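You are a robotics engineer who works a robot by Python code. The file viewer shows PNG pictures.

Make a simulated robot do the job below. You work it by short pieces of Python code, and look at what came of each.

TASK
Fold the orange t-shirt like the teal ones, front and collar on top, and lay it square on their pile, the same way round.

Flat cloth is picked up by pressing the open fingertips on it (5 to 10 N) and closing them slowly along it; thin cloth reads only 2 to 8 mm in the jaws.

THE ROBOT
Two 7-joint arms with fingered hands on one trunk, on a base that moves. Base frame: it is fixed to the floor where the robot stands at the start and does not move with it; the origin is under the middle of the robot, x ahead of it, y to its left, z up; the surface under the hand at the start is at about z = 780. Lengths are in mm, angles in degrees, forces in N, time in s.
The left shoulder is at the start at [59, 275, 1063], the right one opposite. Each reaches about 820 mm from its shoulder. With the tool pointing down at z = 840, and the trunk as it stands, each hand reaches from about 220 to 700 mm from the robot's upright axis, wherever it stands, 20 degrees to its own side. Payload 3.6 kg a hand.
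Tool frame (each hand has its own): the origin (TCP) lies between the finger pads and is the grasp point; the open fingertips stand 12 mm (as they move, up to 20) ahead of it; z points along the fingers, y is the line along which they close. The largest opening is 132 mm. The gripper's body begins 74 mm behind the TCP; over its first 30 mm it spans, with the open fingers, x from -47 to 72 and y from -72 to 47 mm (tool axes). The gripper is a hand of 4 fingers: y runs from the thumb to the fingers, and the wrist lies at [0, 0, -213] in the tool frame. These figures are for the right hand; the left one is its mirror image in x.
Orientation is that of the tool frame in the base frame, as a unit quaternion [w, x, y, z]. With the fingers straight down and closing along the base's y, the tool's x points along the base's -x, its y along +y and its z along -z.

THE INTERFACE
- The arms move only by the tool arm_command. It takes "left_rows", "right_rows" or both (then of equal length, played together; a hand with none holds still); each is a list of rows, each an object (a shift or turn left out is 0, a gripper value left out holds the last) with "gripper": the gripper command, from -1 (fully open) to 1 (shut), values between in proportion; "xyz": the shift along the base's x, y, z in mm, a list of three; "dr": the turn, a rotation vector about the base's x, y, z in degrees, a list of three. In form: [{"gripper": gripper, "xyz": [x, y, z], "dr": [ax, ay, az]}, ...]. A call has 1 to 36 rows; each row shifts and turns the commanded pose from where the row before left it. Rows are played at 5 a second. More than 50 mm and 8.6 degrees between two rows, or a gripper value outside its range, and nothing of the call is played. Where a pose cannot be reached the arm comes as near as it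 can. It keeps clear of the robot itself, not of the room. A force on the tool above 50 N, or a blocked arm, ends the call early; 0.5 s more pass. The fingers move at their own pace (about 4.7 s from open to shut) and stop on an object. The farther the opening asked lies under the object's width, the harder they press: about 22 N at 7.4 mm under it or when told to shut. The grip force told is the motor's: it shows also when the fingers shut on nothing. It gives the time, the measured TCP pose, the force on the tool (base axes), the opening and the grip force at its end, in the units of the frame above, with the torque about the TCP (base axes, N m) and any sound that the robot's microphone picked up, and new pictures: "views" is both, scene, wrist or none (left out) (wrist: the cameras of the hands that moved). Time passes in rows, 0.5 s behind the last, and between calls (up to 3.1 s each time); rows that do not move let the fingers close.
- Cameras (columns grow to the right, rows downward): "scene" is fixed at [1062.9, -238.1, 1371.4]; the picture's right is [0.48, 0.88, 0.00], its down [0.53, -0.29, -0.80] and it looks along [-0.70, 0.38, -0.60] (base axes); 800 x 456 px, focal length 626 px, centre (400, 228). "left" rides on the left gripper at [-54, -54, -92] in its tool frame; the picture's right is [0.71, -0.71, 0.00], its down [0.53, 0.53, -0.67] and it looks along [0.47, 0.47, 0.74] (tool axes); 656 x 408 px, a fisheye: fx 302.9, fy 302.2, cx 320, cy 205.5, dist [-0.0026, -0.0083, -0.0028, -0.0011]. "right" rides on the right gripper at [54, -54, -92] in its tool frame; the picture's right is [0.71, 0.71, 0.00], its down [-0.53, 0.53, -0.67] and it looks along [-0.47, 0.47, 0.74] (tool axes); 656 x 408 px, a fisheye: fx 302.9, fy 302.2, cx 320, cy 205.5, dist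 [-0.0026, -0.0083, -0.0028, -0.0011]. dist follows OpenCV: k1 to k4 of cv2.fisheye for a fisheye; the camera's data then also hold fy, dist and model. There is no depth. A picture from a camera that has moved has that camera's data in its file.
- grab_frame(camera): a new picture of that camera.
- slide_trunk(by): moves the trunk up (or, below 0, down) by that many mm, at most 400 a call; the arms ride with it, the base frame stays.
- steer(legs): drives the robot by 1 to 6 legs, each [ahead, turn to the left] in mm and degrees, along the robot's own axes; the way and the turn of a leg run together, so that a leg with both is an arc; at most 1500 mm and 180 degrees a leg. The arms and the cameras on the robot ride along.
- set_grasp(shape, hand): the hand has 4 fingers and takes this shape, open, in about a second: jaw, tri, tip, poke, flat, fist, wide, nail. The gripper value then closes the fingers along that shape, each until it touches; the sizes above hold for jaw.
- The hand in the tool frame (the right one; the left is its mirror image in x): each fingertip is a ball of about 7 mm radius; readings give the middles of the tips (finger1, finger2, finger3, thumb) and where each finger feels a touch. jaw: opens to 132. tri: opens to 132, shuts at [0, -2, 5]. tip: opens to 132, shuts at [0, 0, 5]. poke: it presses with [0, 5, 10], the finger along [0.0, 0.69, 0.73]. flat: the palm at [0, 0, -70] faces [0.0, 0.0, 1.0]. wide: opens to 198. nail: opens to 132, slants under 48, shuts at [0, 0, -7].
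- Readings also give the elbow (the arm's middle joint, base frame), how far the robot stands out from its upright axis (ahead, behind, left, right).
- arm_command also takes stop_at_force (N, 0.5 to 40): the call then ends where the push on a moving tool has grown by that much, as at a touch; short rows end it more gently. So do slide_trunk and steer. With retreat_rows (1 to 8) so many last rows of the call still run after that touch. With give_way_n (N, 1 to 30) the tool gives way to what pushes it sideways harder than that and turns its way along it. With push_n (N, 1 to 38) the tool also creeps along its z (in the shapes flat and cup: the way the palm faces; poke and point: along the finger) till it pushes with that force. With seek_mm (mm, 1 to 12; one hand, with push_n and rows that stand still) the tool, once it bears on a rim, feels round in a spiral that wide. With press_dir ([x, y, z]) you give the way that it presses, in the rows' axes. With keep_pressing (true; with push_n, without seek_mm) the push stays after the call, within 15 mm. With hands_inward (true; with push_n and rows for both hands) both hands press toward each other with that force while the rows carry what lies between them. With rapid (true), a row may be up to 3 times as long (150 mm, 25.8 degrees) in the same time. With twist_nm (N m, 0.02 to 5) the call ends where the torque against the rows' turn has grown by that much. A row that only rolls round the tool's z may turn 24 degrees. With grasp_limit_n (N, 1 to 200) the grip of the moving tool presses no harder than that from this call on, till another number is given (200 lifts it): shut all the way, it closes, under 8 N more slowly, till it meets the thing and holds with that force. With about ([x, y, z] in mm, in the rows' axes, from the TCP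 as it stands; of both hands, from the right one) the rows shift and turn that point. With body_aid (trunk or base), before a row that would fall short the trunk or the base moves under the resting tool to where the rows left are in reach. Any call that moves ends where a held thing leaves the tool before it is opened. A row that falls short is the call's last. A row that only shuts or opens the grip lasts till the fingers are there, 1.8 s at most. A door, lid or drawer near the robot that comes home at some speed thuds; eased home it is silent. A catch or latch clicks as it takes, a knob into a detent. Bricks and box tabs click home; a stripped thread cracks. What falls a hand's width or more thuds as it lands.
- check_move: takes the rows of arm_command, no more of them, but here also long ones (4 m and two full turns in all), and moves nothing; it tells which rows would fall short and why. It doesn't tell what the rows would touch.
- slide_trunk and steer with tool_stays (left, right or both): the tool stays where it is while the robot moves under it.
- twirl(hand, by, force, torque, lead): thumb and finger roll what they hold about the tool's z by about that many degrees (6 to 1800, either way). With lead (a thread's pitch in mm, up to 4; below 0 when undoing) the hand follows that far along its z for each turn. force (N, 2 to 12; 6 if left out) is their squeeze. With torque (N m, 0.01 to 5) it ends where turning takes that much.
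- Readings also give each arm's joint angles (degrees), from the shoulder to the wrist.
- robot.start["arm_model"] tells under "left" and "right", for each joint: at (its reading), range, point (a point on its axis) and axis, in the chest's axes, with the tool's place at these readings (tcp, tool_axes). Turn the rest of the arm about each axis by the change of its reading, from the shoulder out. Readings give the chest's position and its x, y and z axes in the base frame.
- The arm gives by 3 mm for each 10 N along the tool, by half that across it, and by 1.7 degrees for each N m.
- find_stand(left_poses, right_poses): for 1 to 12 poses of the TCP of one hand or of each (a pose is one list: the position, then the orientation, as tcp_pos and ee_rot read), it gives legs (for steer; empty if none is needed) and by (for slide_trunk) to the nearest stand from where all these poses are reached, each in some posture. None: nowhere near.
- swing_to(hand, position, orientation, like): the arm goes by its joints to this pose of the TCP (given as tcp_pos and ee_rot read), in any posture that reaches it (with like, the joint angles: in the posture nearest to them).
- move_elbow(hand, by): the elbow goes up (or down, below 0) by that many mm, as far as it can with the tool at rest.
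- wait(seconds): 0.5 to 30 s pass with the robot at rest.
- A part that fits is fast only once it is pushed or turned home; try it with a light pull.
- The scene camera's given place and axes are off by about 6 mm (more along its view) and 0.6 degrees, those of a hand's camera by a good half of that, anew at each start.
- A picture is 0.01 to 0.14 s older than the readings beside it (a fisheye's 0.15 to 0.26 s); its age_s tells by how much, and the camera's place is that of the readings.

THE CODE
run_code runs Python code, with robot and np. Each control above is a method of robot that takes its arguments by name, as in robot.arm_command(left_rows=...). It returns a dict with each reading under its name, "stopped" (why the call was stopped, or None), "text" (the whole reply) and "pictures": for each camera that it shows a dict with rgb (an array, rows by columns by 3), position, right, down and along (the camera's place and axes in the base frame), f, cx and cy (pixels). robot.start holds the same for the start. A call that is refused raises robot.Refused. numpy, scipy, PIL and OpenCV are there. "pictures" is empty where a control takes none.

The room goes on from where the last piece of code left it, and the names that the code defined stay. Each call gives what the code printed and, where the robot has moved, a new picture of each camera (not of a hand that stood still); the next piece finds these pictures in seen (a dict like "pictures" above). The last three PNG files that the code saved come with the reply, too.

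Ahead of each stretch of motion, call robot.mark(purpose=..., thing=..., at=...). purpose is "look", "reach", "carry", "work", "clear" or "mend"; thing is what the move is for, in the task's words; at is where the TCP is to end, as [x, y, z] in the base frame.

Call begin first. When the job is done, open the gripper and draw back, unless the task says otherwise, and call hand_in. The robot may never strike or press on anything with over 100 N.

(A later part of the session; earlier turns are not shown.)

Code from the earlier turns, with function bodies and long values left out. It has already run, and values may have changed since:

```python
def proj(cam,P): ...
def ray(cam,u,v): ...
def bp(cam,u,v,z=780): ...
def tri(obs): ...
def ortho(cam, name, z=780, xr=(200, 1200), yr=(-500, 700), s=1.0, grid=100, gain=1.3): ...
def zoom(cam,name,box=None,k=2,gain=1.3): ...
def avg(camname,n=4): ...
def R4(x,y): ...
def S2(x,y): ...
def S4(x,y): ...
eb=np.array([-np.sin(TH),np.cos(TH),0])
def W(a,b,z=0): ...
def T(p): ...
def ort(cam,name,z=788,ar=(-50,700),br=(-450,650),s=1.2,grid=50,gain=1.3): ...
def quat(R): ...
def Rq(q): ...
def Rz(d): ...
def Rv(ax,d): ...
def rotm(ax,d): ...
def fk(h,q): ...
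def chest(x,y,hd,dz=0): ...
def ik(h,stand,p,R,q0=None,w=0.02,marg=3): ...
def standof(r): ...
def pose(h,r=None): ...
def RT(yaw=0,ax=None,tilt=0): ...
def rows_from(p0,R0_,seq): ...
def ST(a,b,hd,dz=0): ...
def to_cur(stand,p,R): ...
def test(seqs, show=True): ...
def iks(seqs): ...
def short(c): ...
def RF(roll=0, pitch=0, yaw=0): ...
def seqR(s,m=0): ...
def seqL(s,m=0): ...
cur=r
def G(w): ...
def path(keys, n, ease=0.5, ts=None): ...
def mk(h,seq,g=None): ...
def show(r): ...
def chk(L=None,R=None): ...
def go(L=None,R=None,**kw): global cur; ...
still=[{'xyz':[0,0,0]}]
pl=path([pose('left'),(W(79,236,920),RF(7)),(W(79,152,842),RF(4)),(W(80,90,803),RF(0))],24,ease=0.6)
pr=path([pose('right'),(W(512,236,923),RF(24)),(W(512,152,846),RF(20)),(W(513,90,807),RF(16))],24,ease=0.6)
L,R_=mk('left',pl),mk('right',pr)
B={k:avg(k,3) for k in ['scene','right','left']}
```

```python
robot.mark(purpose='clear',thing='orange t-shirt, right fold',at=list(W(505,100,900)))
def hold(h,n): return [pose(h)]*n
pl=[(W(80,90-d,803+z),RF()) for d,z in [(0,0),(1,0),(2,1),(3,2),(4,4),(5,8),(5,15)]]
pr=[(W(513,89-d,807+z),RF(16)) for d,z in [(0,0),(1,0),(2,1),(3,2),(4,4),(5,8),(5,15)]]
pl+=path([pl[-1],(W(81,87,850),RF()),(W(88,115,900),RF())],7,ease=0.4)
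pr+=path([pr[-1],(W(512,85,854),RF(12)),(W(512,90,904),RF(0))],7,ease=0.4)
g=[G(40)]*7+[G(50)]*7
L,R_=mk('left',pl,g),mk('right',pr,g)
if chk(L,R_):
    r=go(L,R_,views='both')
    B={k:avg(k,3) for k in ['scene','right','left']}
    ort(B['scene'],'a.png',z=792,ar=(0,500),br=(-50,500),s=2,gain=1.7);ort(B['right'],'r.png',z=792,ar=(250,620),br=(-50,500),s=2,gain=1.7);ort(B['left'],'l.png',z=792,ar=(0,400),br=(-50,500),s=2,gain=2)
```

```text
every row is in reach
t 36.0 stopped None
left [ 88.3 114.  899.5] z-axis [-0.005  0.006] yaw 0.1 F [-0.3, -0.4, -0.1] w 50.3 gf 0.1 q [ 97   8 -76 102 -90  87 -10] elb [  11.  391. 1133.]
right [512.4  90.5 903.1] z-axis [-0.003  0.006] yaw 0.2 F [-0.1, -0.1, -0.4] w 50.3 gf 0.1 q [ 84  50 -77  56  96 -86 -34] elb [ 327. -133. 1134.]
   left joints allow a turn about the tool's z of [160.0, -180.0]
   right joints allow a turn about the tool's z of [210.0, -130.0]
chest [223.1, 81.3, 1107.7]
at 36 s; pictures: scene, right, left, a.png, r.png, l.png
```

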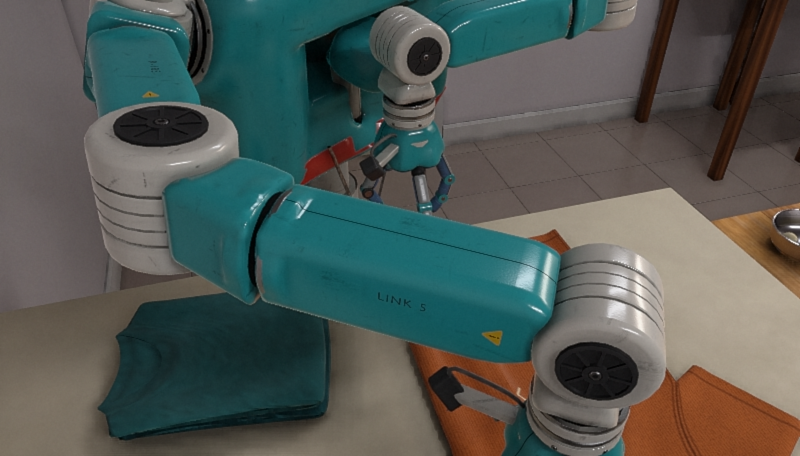

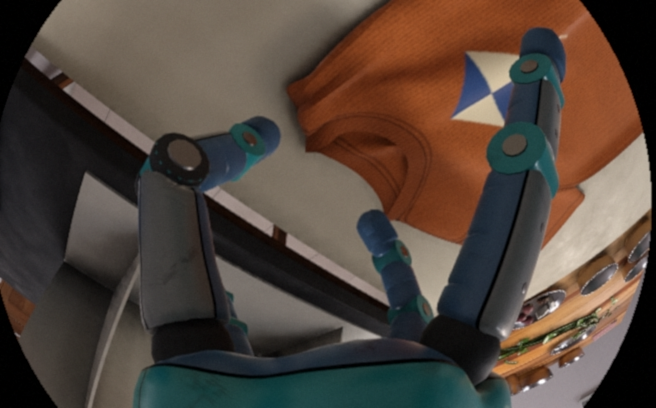

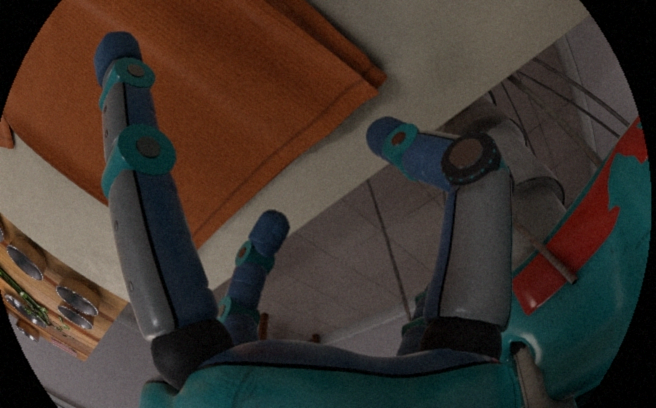

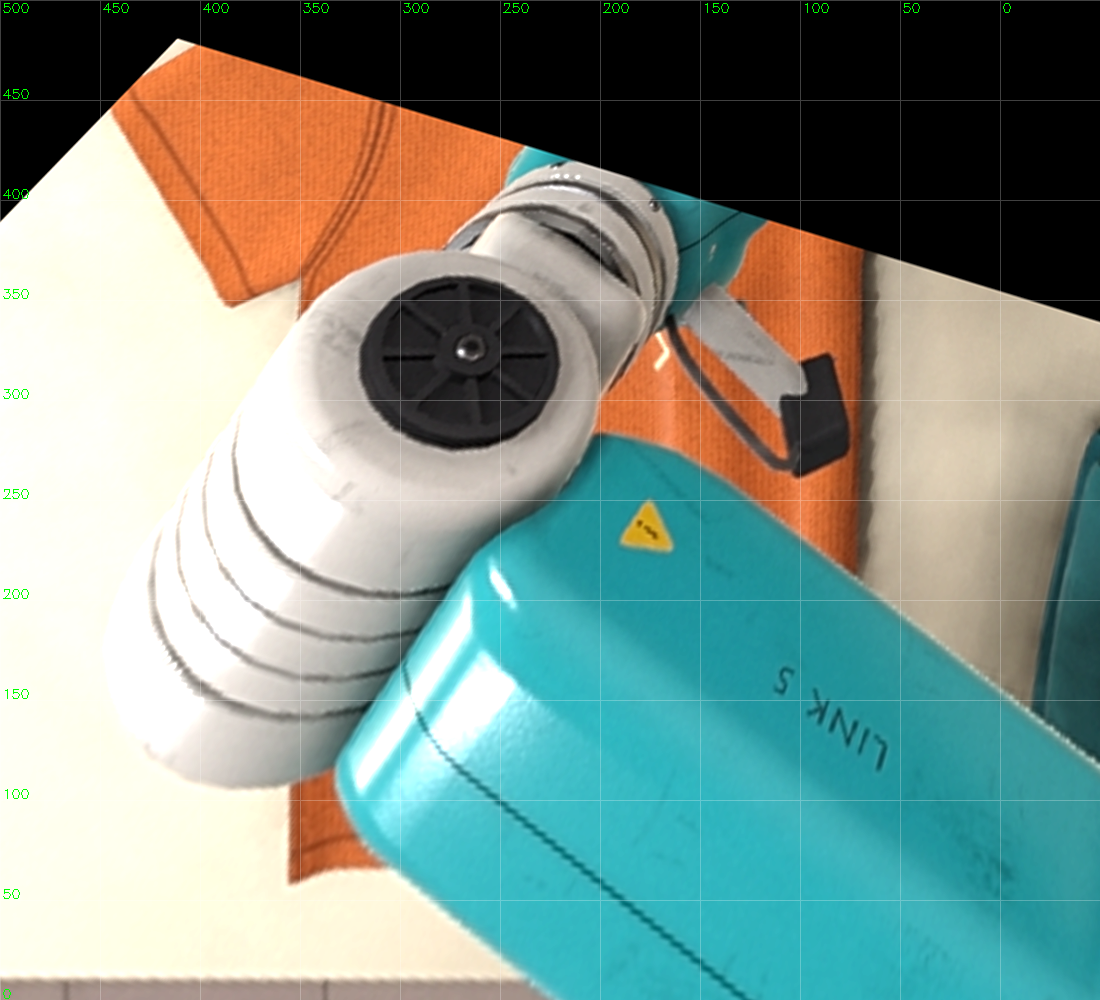

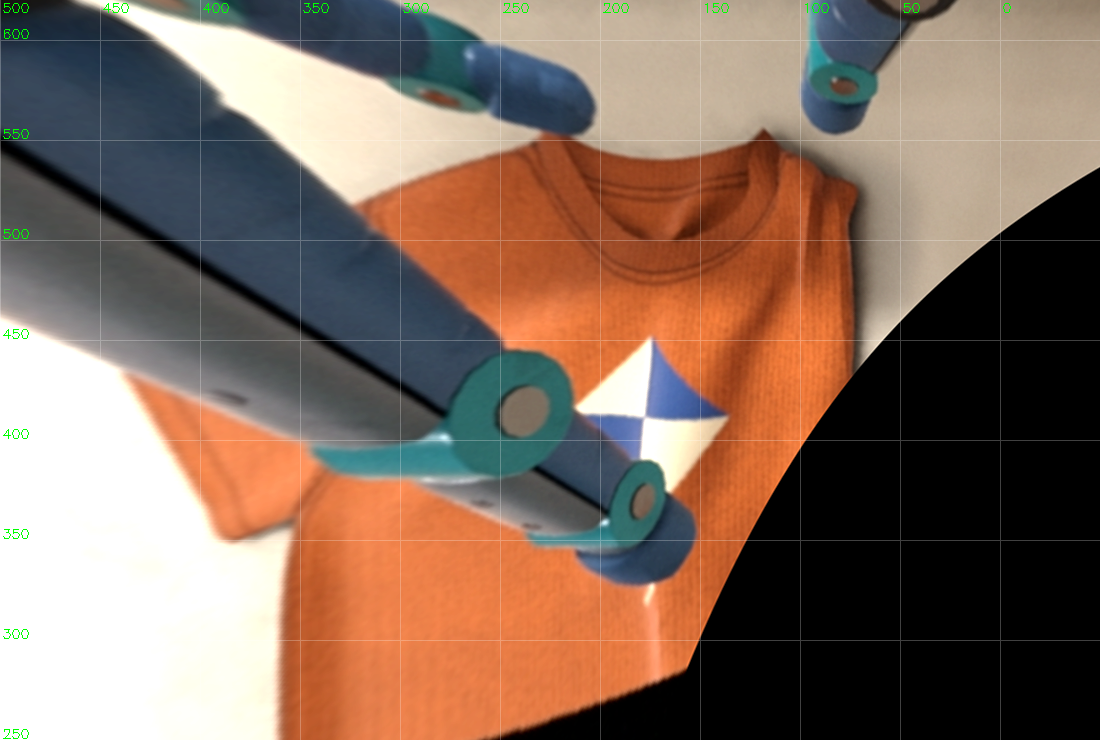

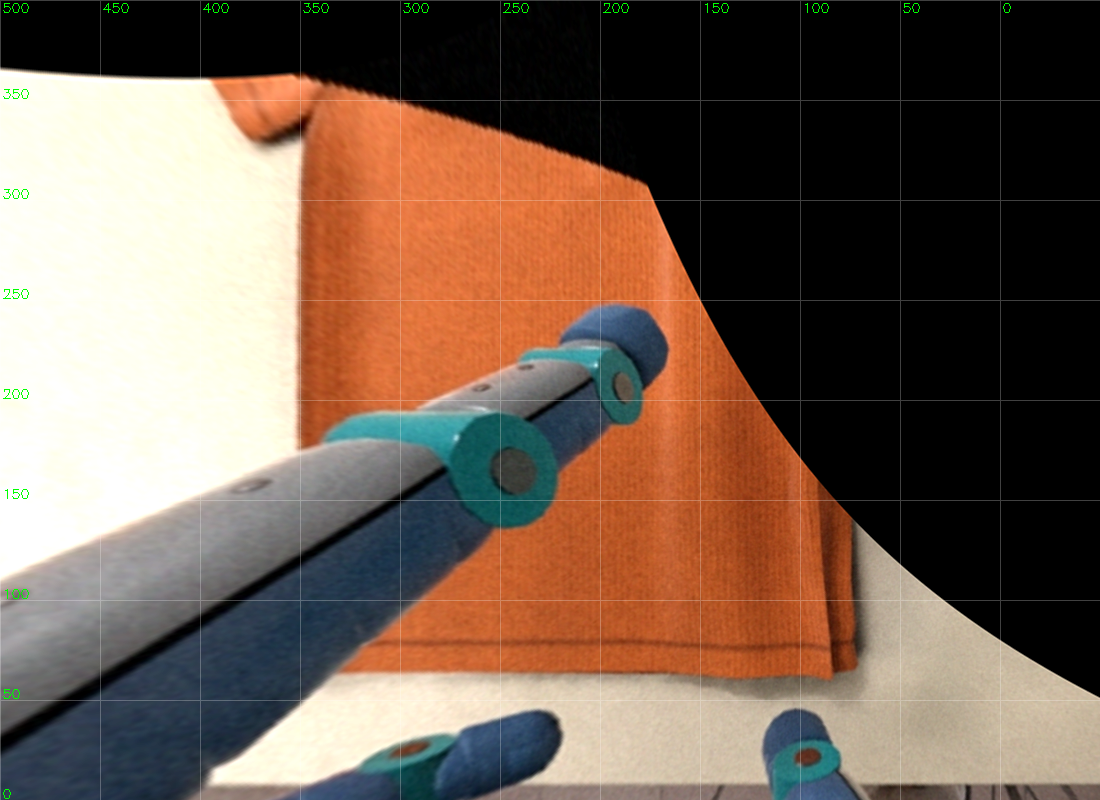

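```python
def here(hd):
    x,y,_=cur['robot x, y, heading']; return (x,y,hd-11.8,cur['chest position'][2]-1039)
def seqL2(s,m=0):
    return [(s,(W(84,264,860),RF()),(W(508,264,860),RF())),(s,(W(84,264,790),RF()),(W(508+m,264+m,790),RF())),
         (s,(W(84,185,885),RF(-20)),(W(508,185,885),RF(0))),(s,(W(84-m,90-m,960),RF(-35)),(W(508,90,960),RF(-10))),(s,(W(84,125,918),RF(-30)),(W(508,125,918),RF(-8))),(s,(W(84,250,805),RF(-12)),(W(508+m,250+m,805),RF(-5)))]
for hd in range(40,60,2): print(hd,short(test(seqL2(here(hd),8),False)))
```

```text
40 {'left': None, 'right': ('1,2,3,6', 'is stretched', '27.0')}
42 {'left': None, 'right': ('1,2,3,6', 'is stretched', '10.0')}
44 {'left': None, 'right': ('2,6', 'is stretched', '59.0')}
46 {'left': None, 'right': ('2,6', 'is stretched', '28.0')}
48 {'left': None, 'right': None}
50 {'left': None, 'right': None}
52 {'left': None, 'right': None}
54 {'left': None, 'right': None}
56 {'left': None, 'right': None}
58 {'left': None, 'right': None}
at 36 s; pictures: scene
```

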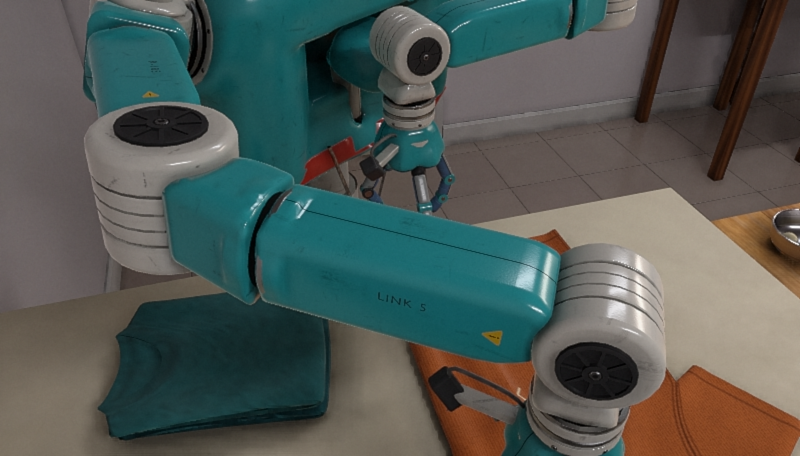

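```python
robot.mark(purpose='reach',thing='orange t-shirt, left shoulder and hem',at=list(W(508,264,798)))
cur=robot.steer(legs=[[0,18]]); show(cur); print(cur['robot x, y, heading'])
pl=path([pose('left'),(W(84,264,840),RF())],7); pr=path([pose('right'),(W(508,264,845),RF())],7)
L,R_=mk('left',pl,G(54)),mk('right',pr,G(54))
if chk(L,R_):
    r=go(L,R_,views='both')
    B={k:avg(k,2) for k in ['scene','right','left']}
    ort(B['scene'],'a.png',z=792,ar=(0,500),br=(-50,500),s=2,gain=1.7);ort(B['right'],'r.png',z=790,ar=(380,620),br=(130,480),s=3,gain=1.5);ort(B['left'],'l.png',z=790,ar=(0,240),br=(100,450),s=3,gain=1.8)
```

```text
t 37.7 stopped None
left [ 65.6 185.  899.1] z-axis [-0.007  0.002] yaw 18.3 F [-0.3, -0.2, -0.2] w 50.3 gf 0.1 q [ 97   8 -76 102 -90  87 -10] elb [ -94.  424. 1133.]
right [476.6 295.1 902.9] z-axis [-0.003  0.005] yaw 18.5 F [-0.1, 0.1, 0.0] w 50.7 gf 0.0 q [ 84  50 -77  56  95 -86 -34] elb [ 370.   24. 1134.]
chest [232.6, 73.0, 1107.7]
[223.1, 67.5, 39.9]
every row is in reach
t 39.9 stopped None
left [ 83.7 263.9 840.1] z-axis [-0.004 -0.   ] yaw 0.3 F [-0.2, -0.2, 0.1] w 53.8 gf 0.0 q [ 90  14 -82  97 -95  81 -41] elb [-124.  458. 1102.]
right [507.6 263.4 845.1] z-axis [ 0.    -0.004] yaw -0.0 F [0.0, 0.1, 0.0] w 54.2 gf 0.2 q [ 77  51 -77  53  94 -81 -22] elb [ 375.    9. 1104.]
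   left joints allow a turn about the tool's z of [130.0, -220.0]
   right joints allow a turn about the tool's z of [190.0, -150.0]
chest [232.3, 72.6, 1107.7]
at 40 s; pictures: scene, right, left, a.png, r.png, l.png
```

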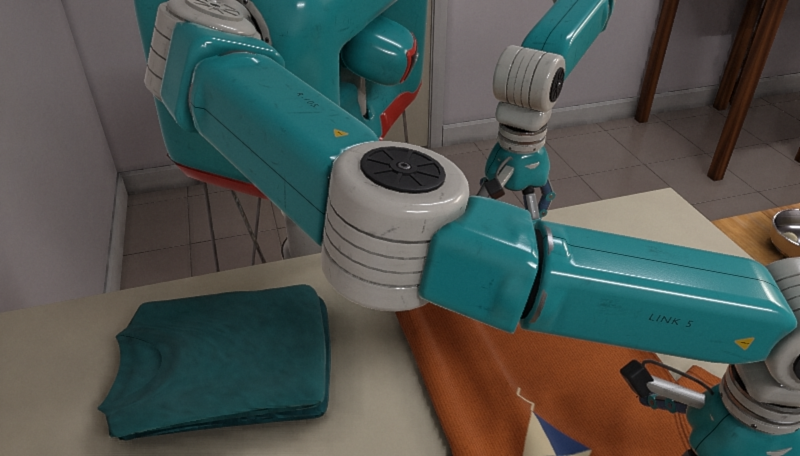

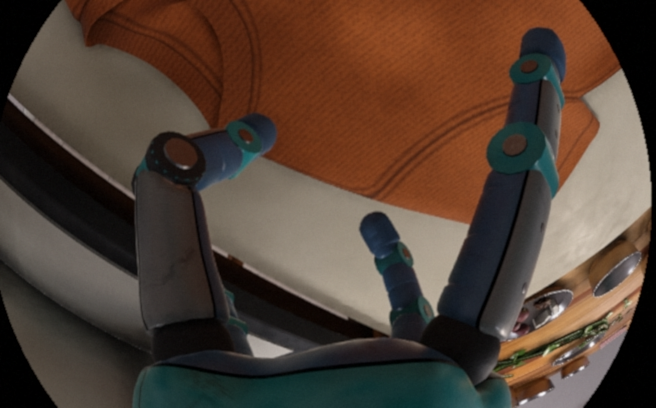

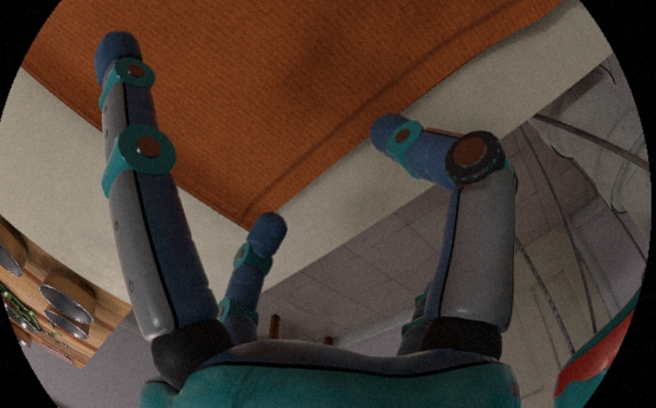

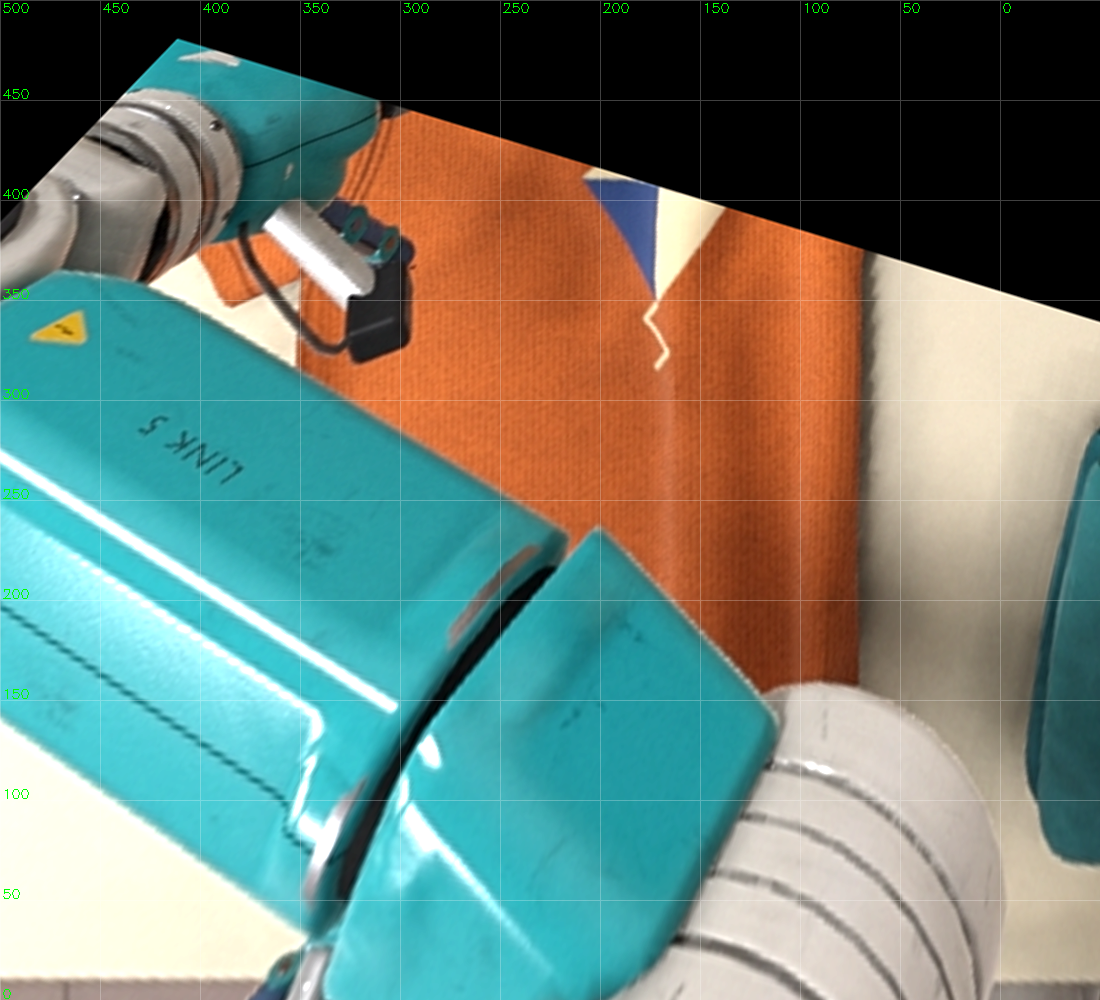

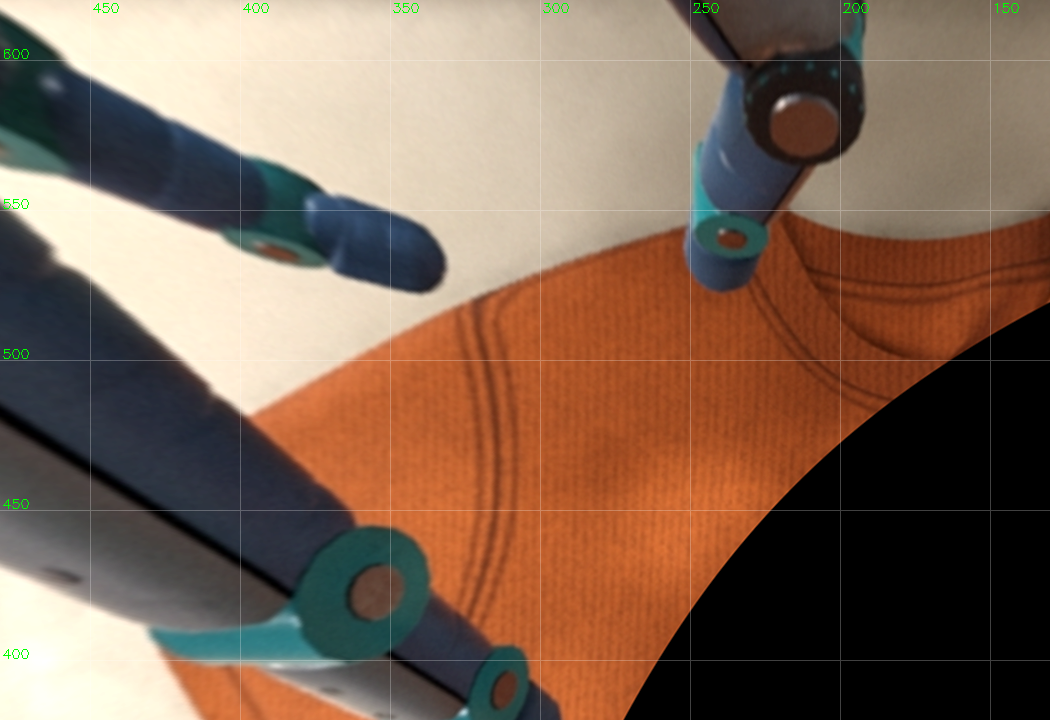

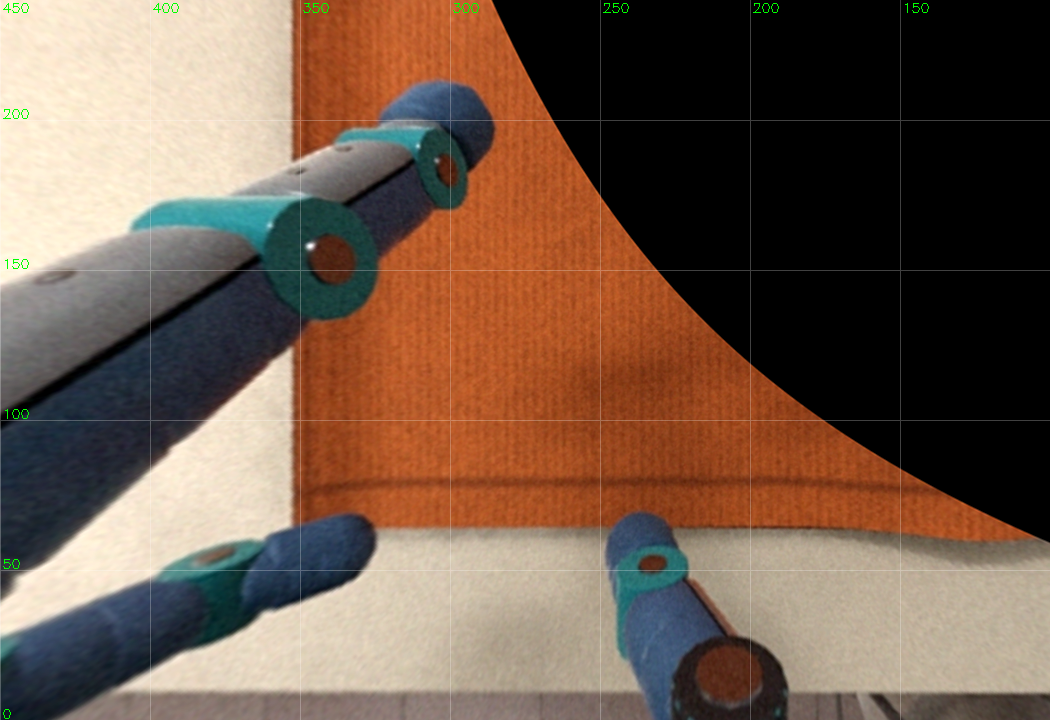

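```python
pl=path([pose('left'),(W(87,266,800),RF())],5); pr=path([pose('right'),(W(511,265,803),RF())],5)
r=go(mk('left',pl),mk('right',pr))
r=go(still*5,still*5,push_n=7)
if r['stopped'] is None and 4<r['left_force'][2]<11 and 4<r['right_force'][2]<11:
    d=[float(x) for x in -2.0*eb]
    rows=[{'gripper':G(w),'xyz':d} for w in [49,44,39,34,29,24,19,15]]+[{'gripper':1.0},{'gripper':1.0}]
    r=go(rows,rows,push_n=7,views='wrist'); print(r['left_fingertips'],r['right_fingertips'])
```

```text
t 41.5 stopped None
left [ 87.4 265.5 799.8] z-axis [0.006 0.003] yaw -0.2 F [-0.4, -0.1, -0.3] w 53.8 gf 0.0 q [ 87  12 -86  94 -99  78 -42] elb [-123.  453. 1080.]
right [510.9 265.1 803.4] z-axis [-0.     0.004] yaw -0.0 F [0.1, 0.1, -0.1] w 54.2 gf 0.1 q [ 74  48 -76  48  92 -77 -24] elb [ 369.   18. 1080.]
   left joints allow a turn about the tool's z of [130.0, -230.0]
   right joints allow a turn about the tool's z of [190.0, -140.0]
chest [232.3, 72.7, 1107.7]
t 43.0 stopped None
left [ 87.2 265.3 794.8] z-axis [0.01  0.001] yaw -0.1 F [-0.4, 0.5, 7.9] w 54.2 gf 0.1 q [ 86  12 -87  94 -99  77 -42] elb [-123.  453. 1076.]
right [510.8 265.3 798.4] z-axis [0.003 0.008] yaw -0.1 F [-0.3, 0.0, 7.6] w 53.8 gf 0.1 q [ 73  47 -76  47  92 -76 -24] elb [ 368.   19. 1076.]
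   left_mean force [-0.47, 0.38, 4.24]
   right_mean force [-0.16, -0.11, 4.14]
   left joints allow a turn about the tool's z of [130.0, -230.0]
   right joints allow a turn about the tool's z of [190.0, -140.0]
chest [231.2, 71.9, 1107.7]
t 46.3 stopped None
left [ 87.3 249.5 794.1] z-axis [0.01  0.003] yaw -0.1 F [0.0, 0.3, 5.6] w 4.3 gf 21.9 q [  86   10  -87   94 -100   78  -40] elb [-116.  445. 1075.]
right [510.8 248.8 794.6] z-axis [0.003 0.008] yaw -0.1 F [0.7, 0.0, 6.2] w 14.8 gf 22.4 q [ 72  51 -76  53  92 -76 -22] elb [ 376.    0. 1077.]
   left_mean force [0.09, 0.36, 5.62]
   right_mean force [0.08, 0.09, 6.75]
   right_touch [None, None, [-76.7, 0.6, 9.8], None]
   left joints allow a turn about the tool's z of [130.0, -230.0]
   right joints allow a turn about the tool's z of [190.0, -150.0]
chest [231.6, 72.0, 1107.6]
[[-82.4, -0.3, -0.6], [0.3, 7.8, 3.9], [86.2, -0.3, -1.0], [0.0, -4.3, 3.4]] [[84.0, -0.6, 1.6], [0.4, 8.1, 1.1], [-76.1, -0.2, 3.5], [0.2, -5.5, 0.7]]
at 46 s; pictures: scene, right, left
```

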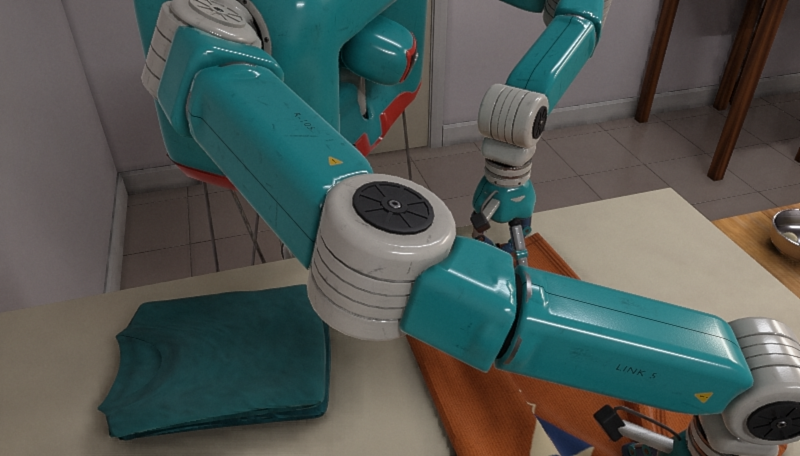

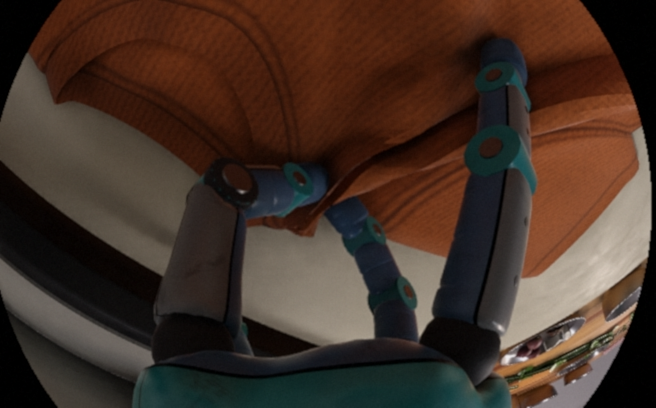

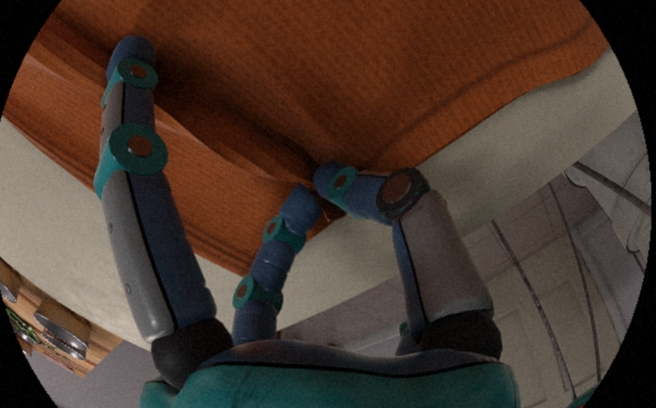

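```python
zoom(r['pictures']['left'],'l0.png',(160,80,480,300),3,2.2)
robot.mark(purpose='work',thing='orange t-shirt, fold left side under',at=list(W(511,92,960)))
pl=path([pose('left'),(W(87,243,820),RF(-2)),(W(86,208,865),RF(-14))],9,ease=0.7)
pr=path([pose('right'),(W(511,243,822),RF(0)),(W(512,208,868),RF(-2))],9,ease=0.7)
L,R_=mk('left',pl),mk('right',pr)
if chk(L,R_):
    r=go(L,R_,views='both'); zoom(r['pictures']['left'],'l.png',(60,0,656,330),2,2.4); zoom(r['pictures']['right'],'r.png',(0,0,656,330),2,2.0)
```

```text
every row is in reach
t 48.6 stopped None
left [ 86.3 208.1 861.9] z-axis [-0.009 -0.246] yaw -0.2 F [0.5, -0.1, 0.6] w 3.9 gf 22.1 q [ 86  13 -76  97 -88  78 -43] elb [-125.  456. 1084.]
right [512.  208.1 864.1] z-axis [-0.008 -0.041] yaw -0.1 F [-0.2, 0.7, -0.3] w 14.0 gf 22.0 q [ 75  61 -74  65  93 -85 -19] elb [ 390.  -43. 1116.]
   left joints allow a turn about the tool's z of [130.0, -210.0]
   right joints allow a turn about the tool's z of [190.0, -150.0]
chest [232.4, 72.5, 1107.8]
at 49 s; pictures: scene, right, left, l0.png, l.png, r.png
```

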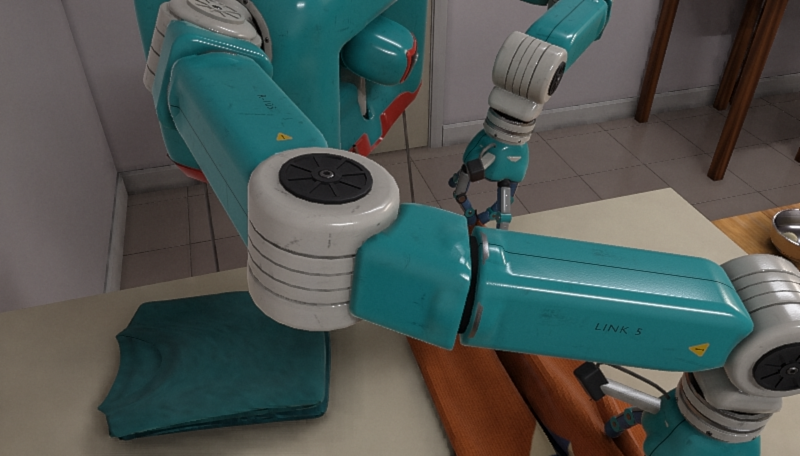

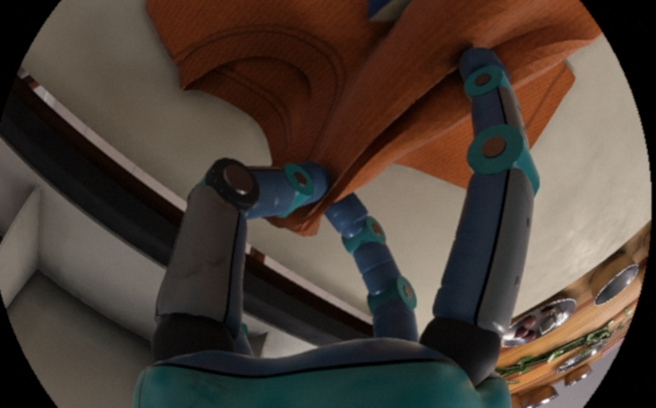

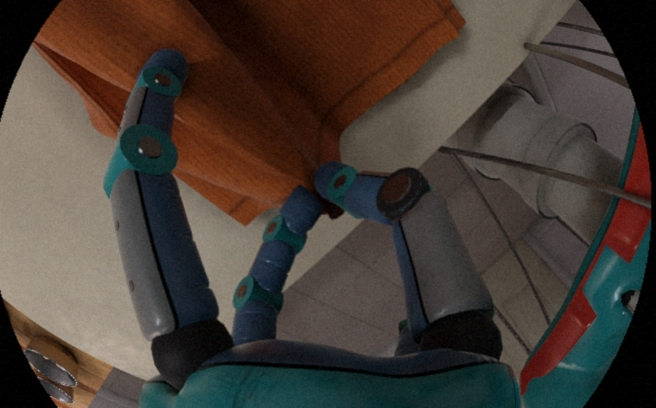

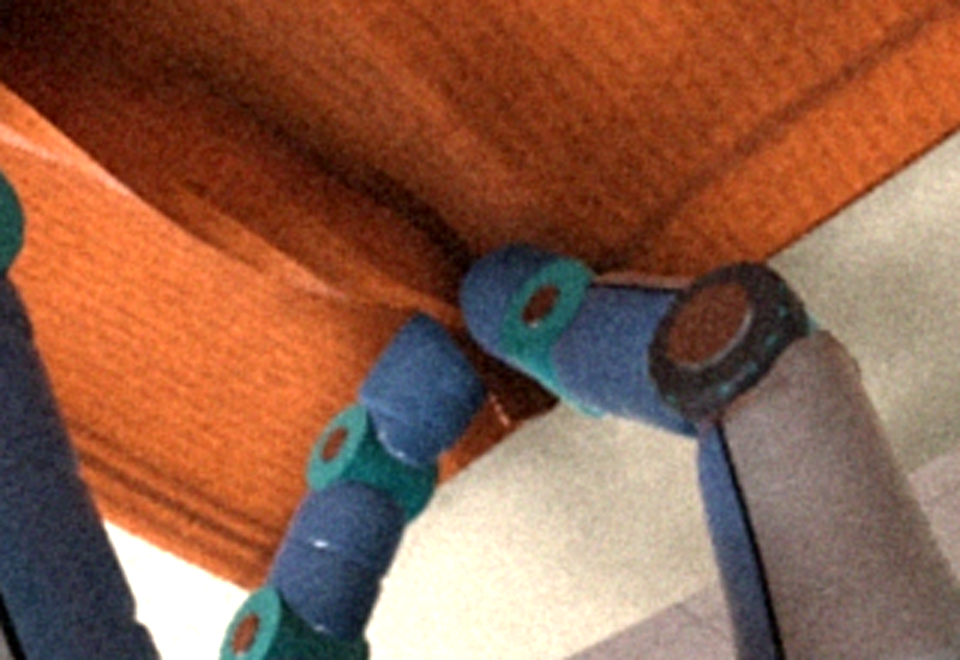

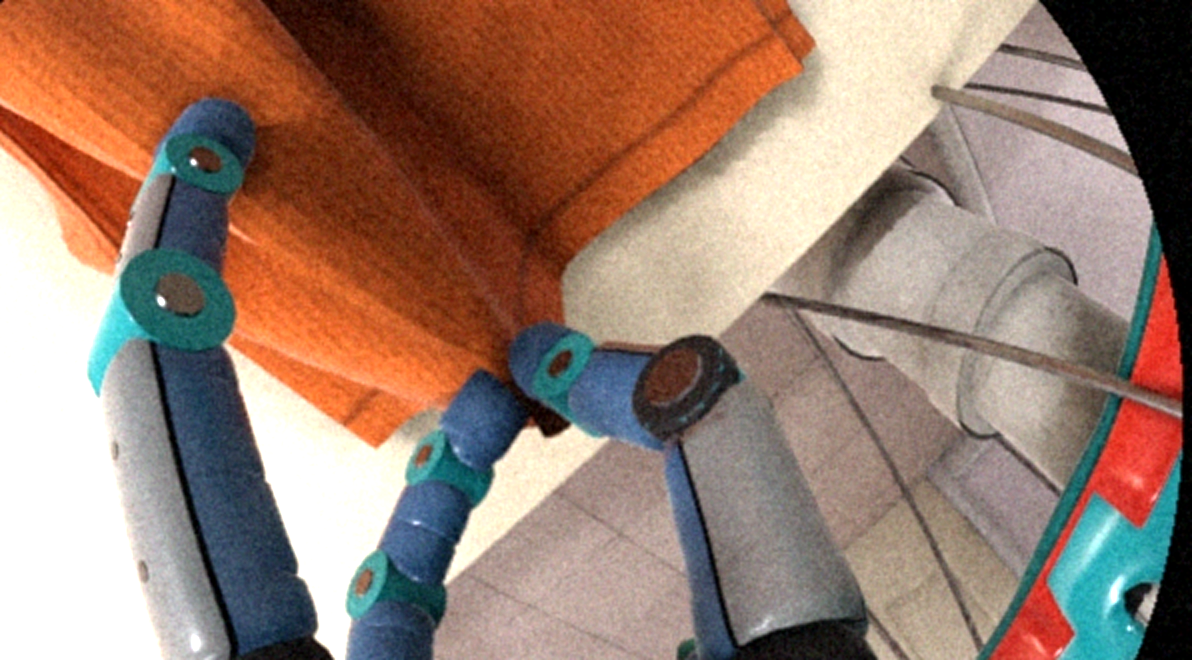

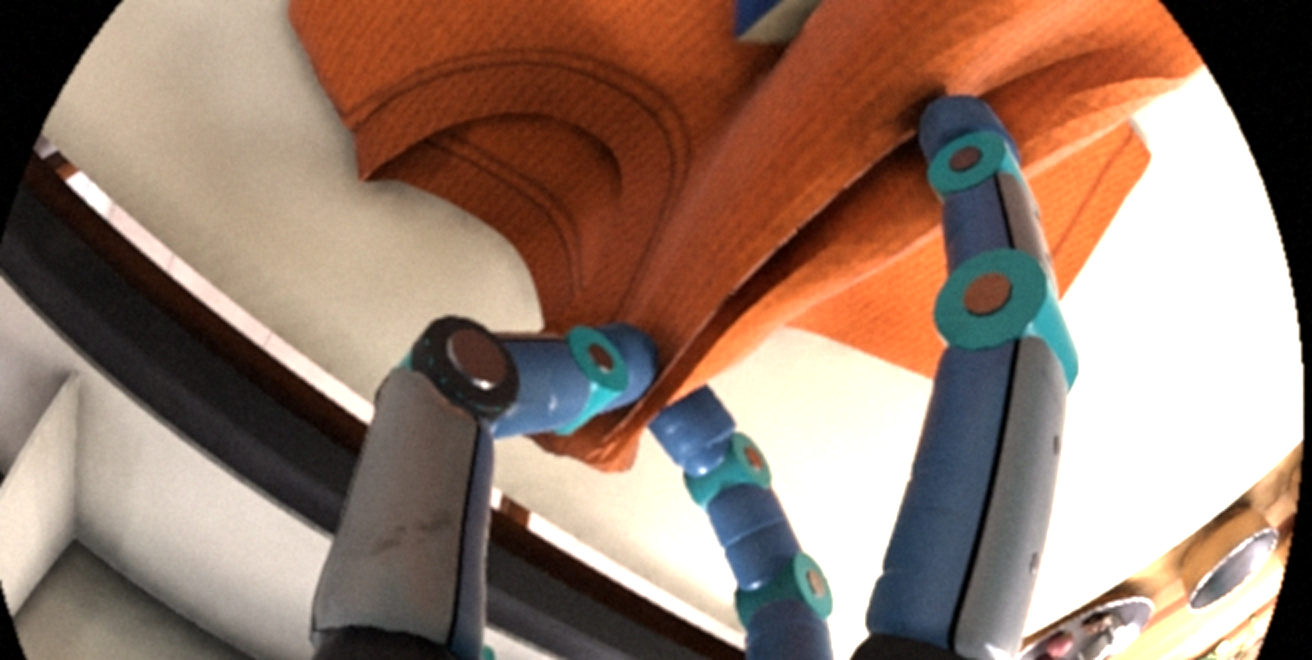

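```python
B={k:avg(k,3) for k in ['scene','right','left']}
c=B['left']
for z in [788,800,815,830]: print(z,T(bp(c,249,223,z)).round(),T(bp(c,464,24,z)).round(),T(bp(c,341,135,z)).round())
zoom(c,'l.png',(180,60,460,260),5,2.6)
ort(c,'l2.png',z=792,ar=(0,300),br=(30,400),s=3,gain=2.2)
```

```text
788 [ 70. 278. 788.] [ 61.  77. 788.] [ 65. 191. 788.]
800 [ 75. 272. 800.] [ 66.  84. 800.] [ 70. 190. 800.]
815 [ 81. 263. 815.] [ 73.  93. 815.] [ 77. 189. 815.]
830 [ 87. 254. 830.] [ 80. 102. 830.] [ 83. 188. 830.]
at 49 s; pictures: l.png, l2.png
```

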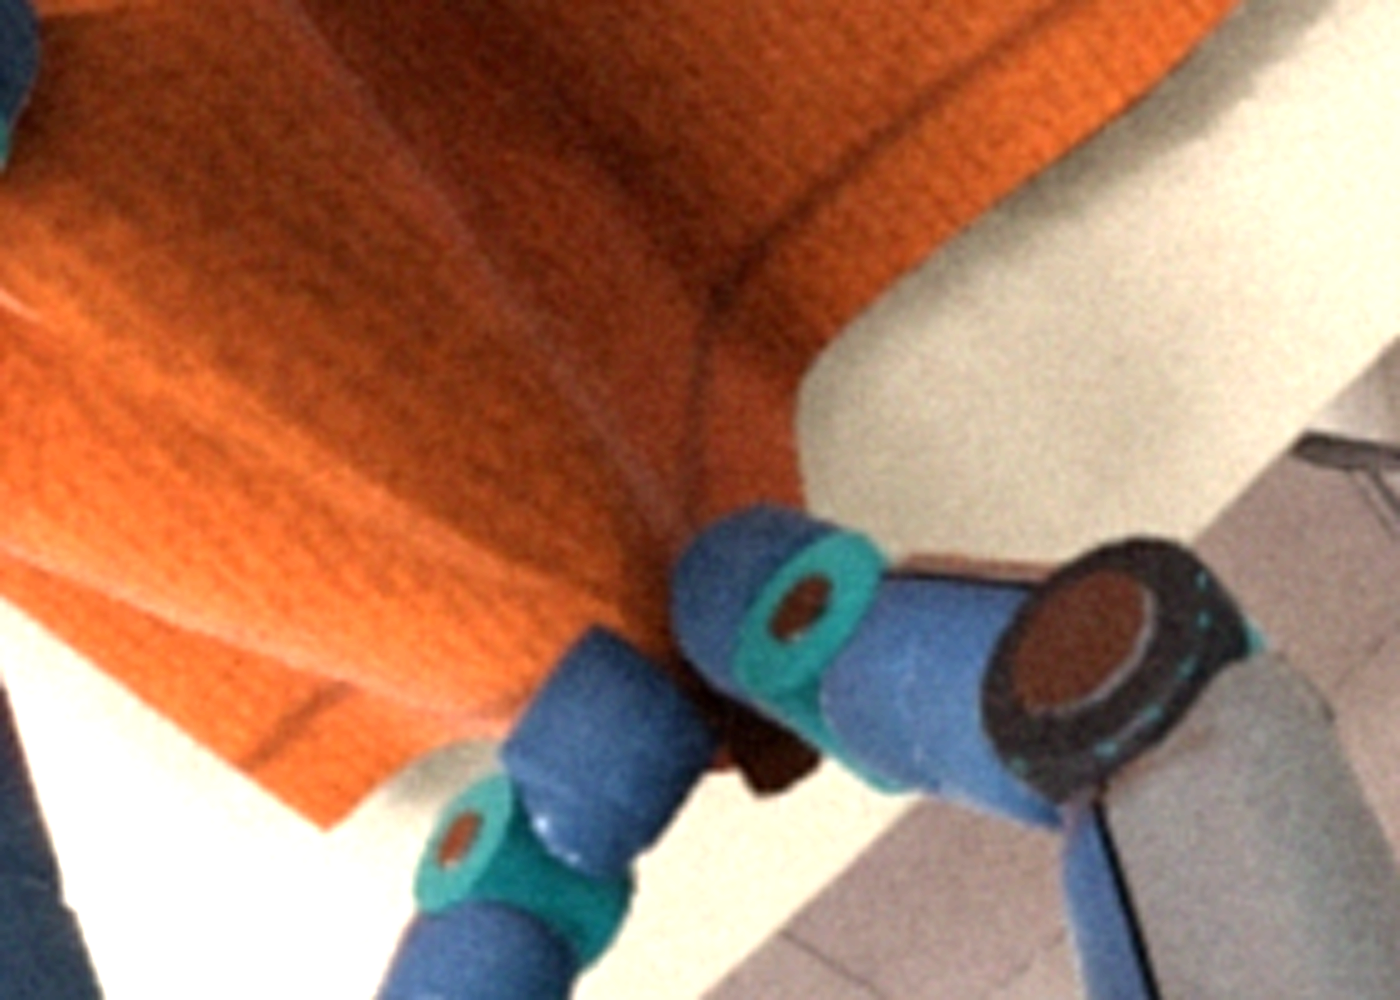

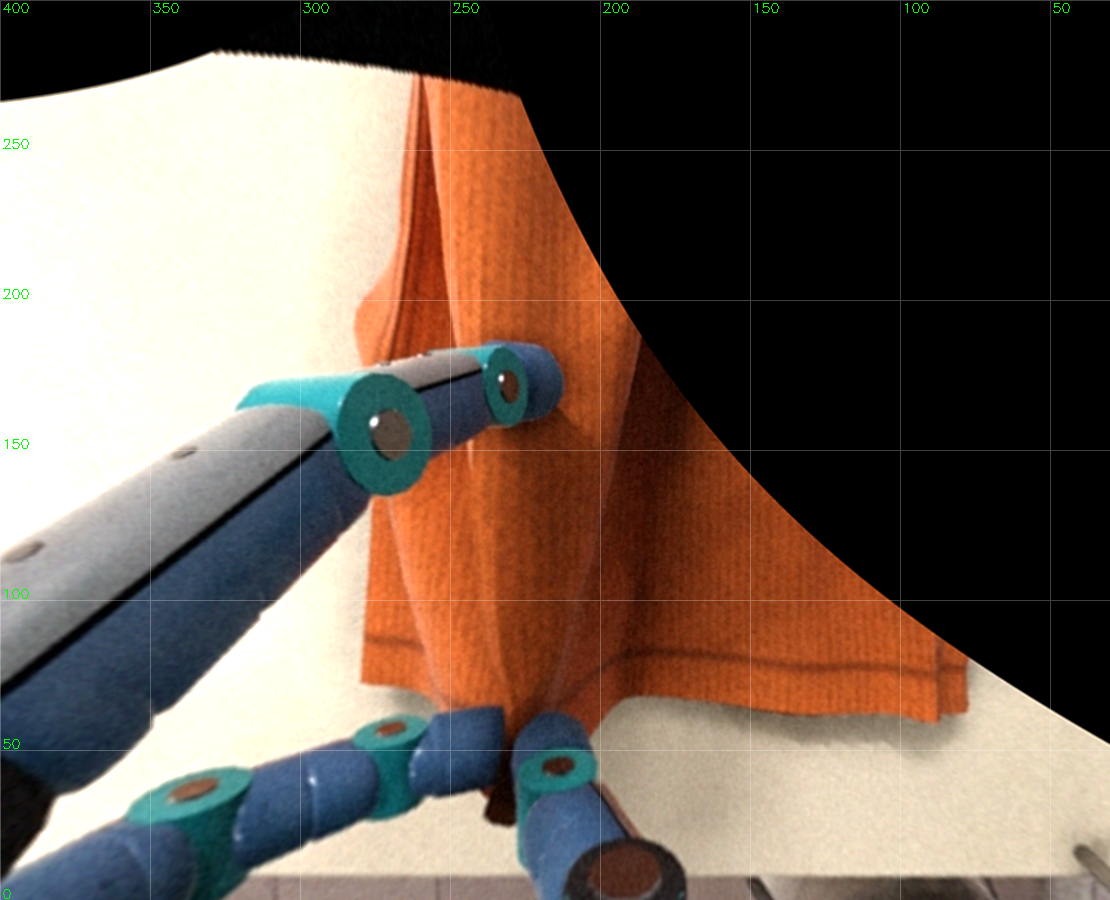

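```python
robot.mark(purpose='mend',thing='orange t-shirt, hem pinch holds one layer only',at=list(W(87,266,796)))
pl=path([pose('left'),(W(87,238,838),RF(-8)),(W(87,252,799),RF(0))],10,ease=0.7)
pr=path([pose('right'),(W(511,236,842),RF(0)),(W(511,249,806),RF(0))],10,ease=0.7)
r=go(mk('left',pl),mk('right',pr),views='wrist')
ort(r['pictures']['left'],'l1.png',z=790,ar=(0,260),br=(100,420),s=3,gain=2.0)
d=[float(x) for x in 2.0*eb]
rows=[{'xyz':[0,0,0]}]*2+[{'gripper':G(w),'xyz':d} for w in [15,21,27,33,39,45,51,56]]+[{'xyz':[0,0,0]}]*2
r=go(rows,None,push_n=3,views='wrist')
ort(r['pictures']['left'],'l2.png',z=790,ar=(0,260),br=(100,420),s=3,gain=2.0)
```

```text
t 51.5 stopped None
left [ 86.7 252.1 800.1] z-axis [0.003 0.006] yaw -0.1 F [-0.5, 0.2, 0.7] w 3.9 gf 21.9 q [ 87  11 -86  94 -99  78 -40] elb [-117.  447. 1079.]
right [511.  248.5 805.8] z-axis [ 0.004 -0.002] yaw 0.1 F [-0.1, -0.2, 0.5] w 14.0 gf 22.1 q [ 72  51 -74  54  90 -78 -22] elb [ 376.   -2. 1079.]
   left joints allow a turn about the tool's z of [130.0, -230.0]
   right joints allow a turn about the tool's z of [190.0, -150.0]
chest [232.2, 72.5, 1107.8]
t 54.9 stopped None
left [ 87.1 268.2 799.6] z-axis [0.001 0.006] yaw -0.2 F [-0.3, -0.1, -0.2] w 55.8 gf 0.0 q [ 87  12 -86  94 -99  78 -42] elb [-124.  454. 1080.]
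right [511.  248.7 805.7] z-axis [ 0.004 -0.002] yaw 0.1 F [0.0, -0.1, 0.3] w 14.0 gf 22.4 q [ 72  51 -74  54  90 -78 -22] elb [ 376.   -2. 1079.]
   left_mean force [-0.28, -0.07, -0.22]
   right_mean force [0.06, -0.13, 0.42]
   left joints allow a turn about the tool's z of [130.0, -230.0]
chest [232.4, 72.5, 1107.8]
at 55 s; pictures: scene, right, left, l1.png, l2.png
```

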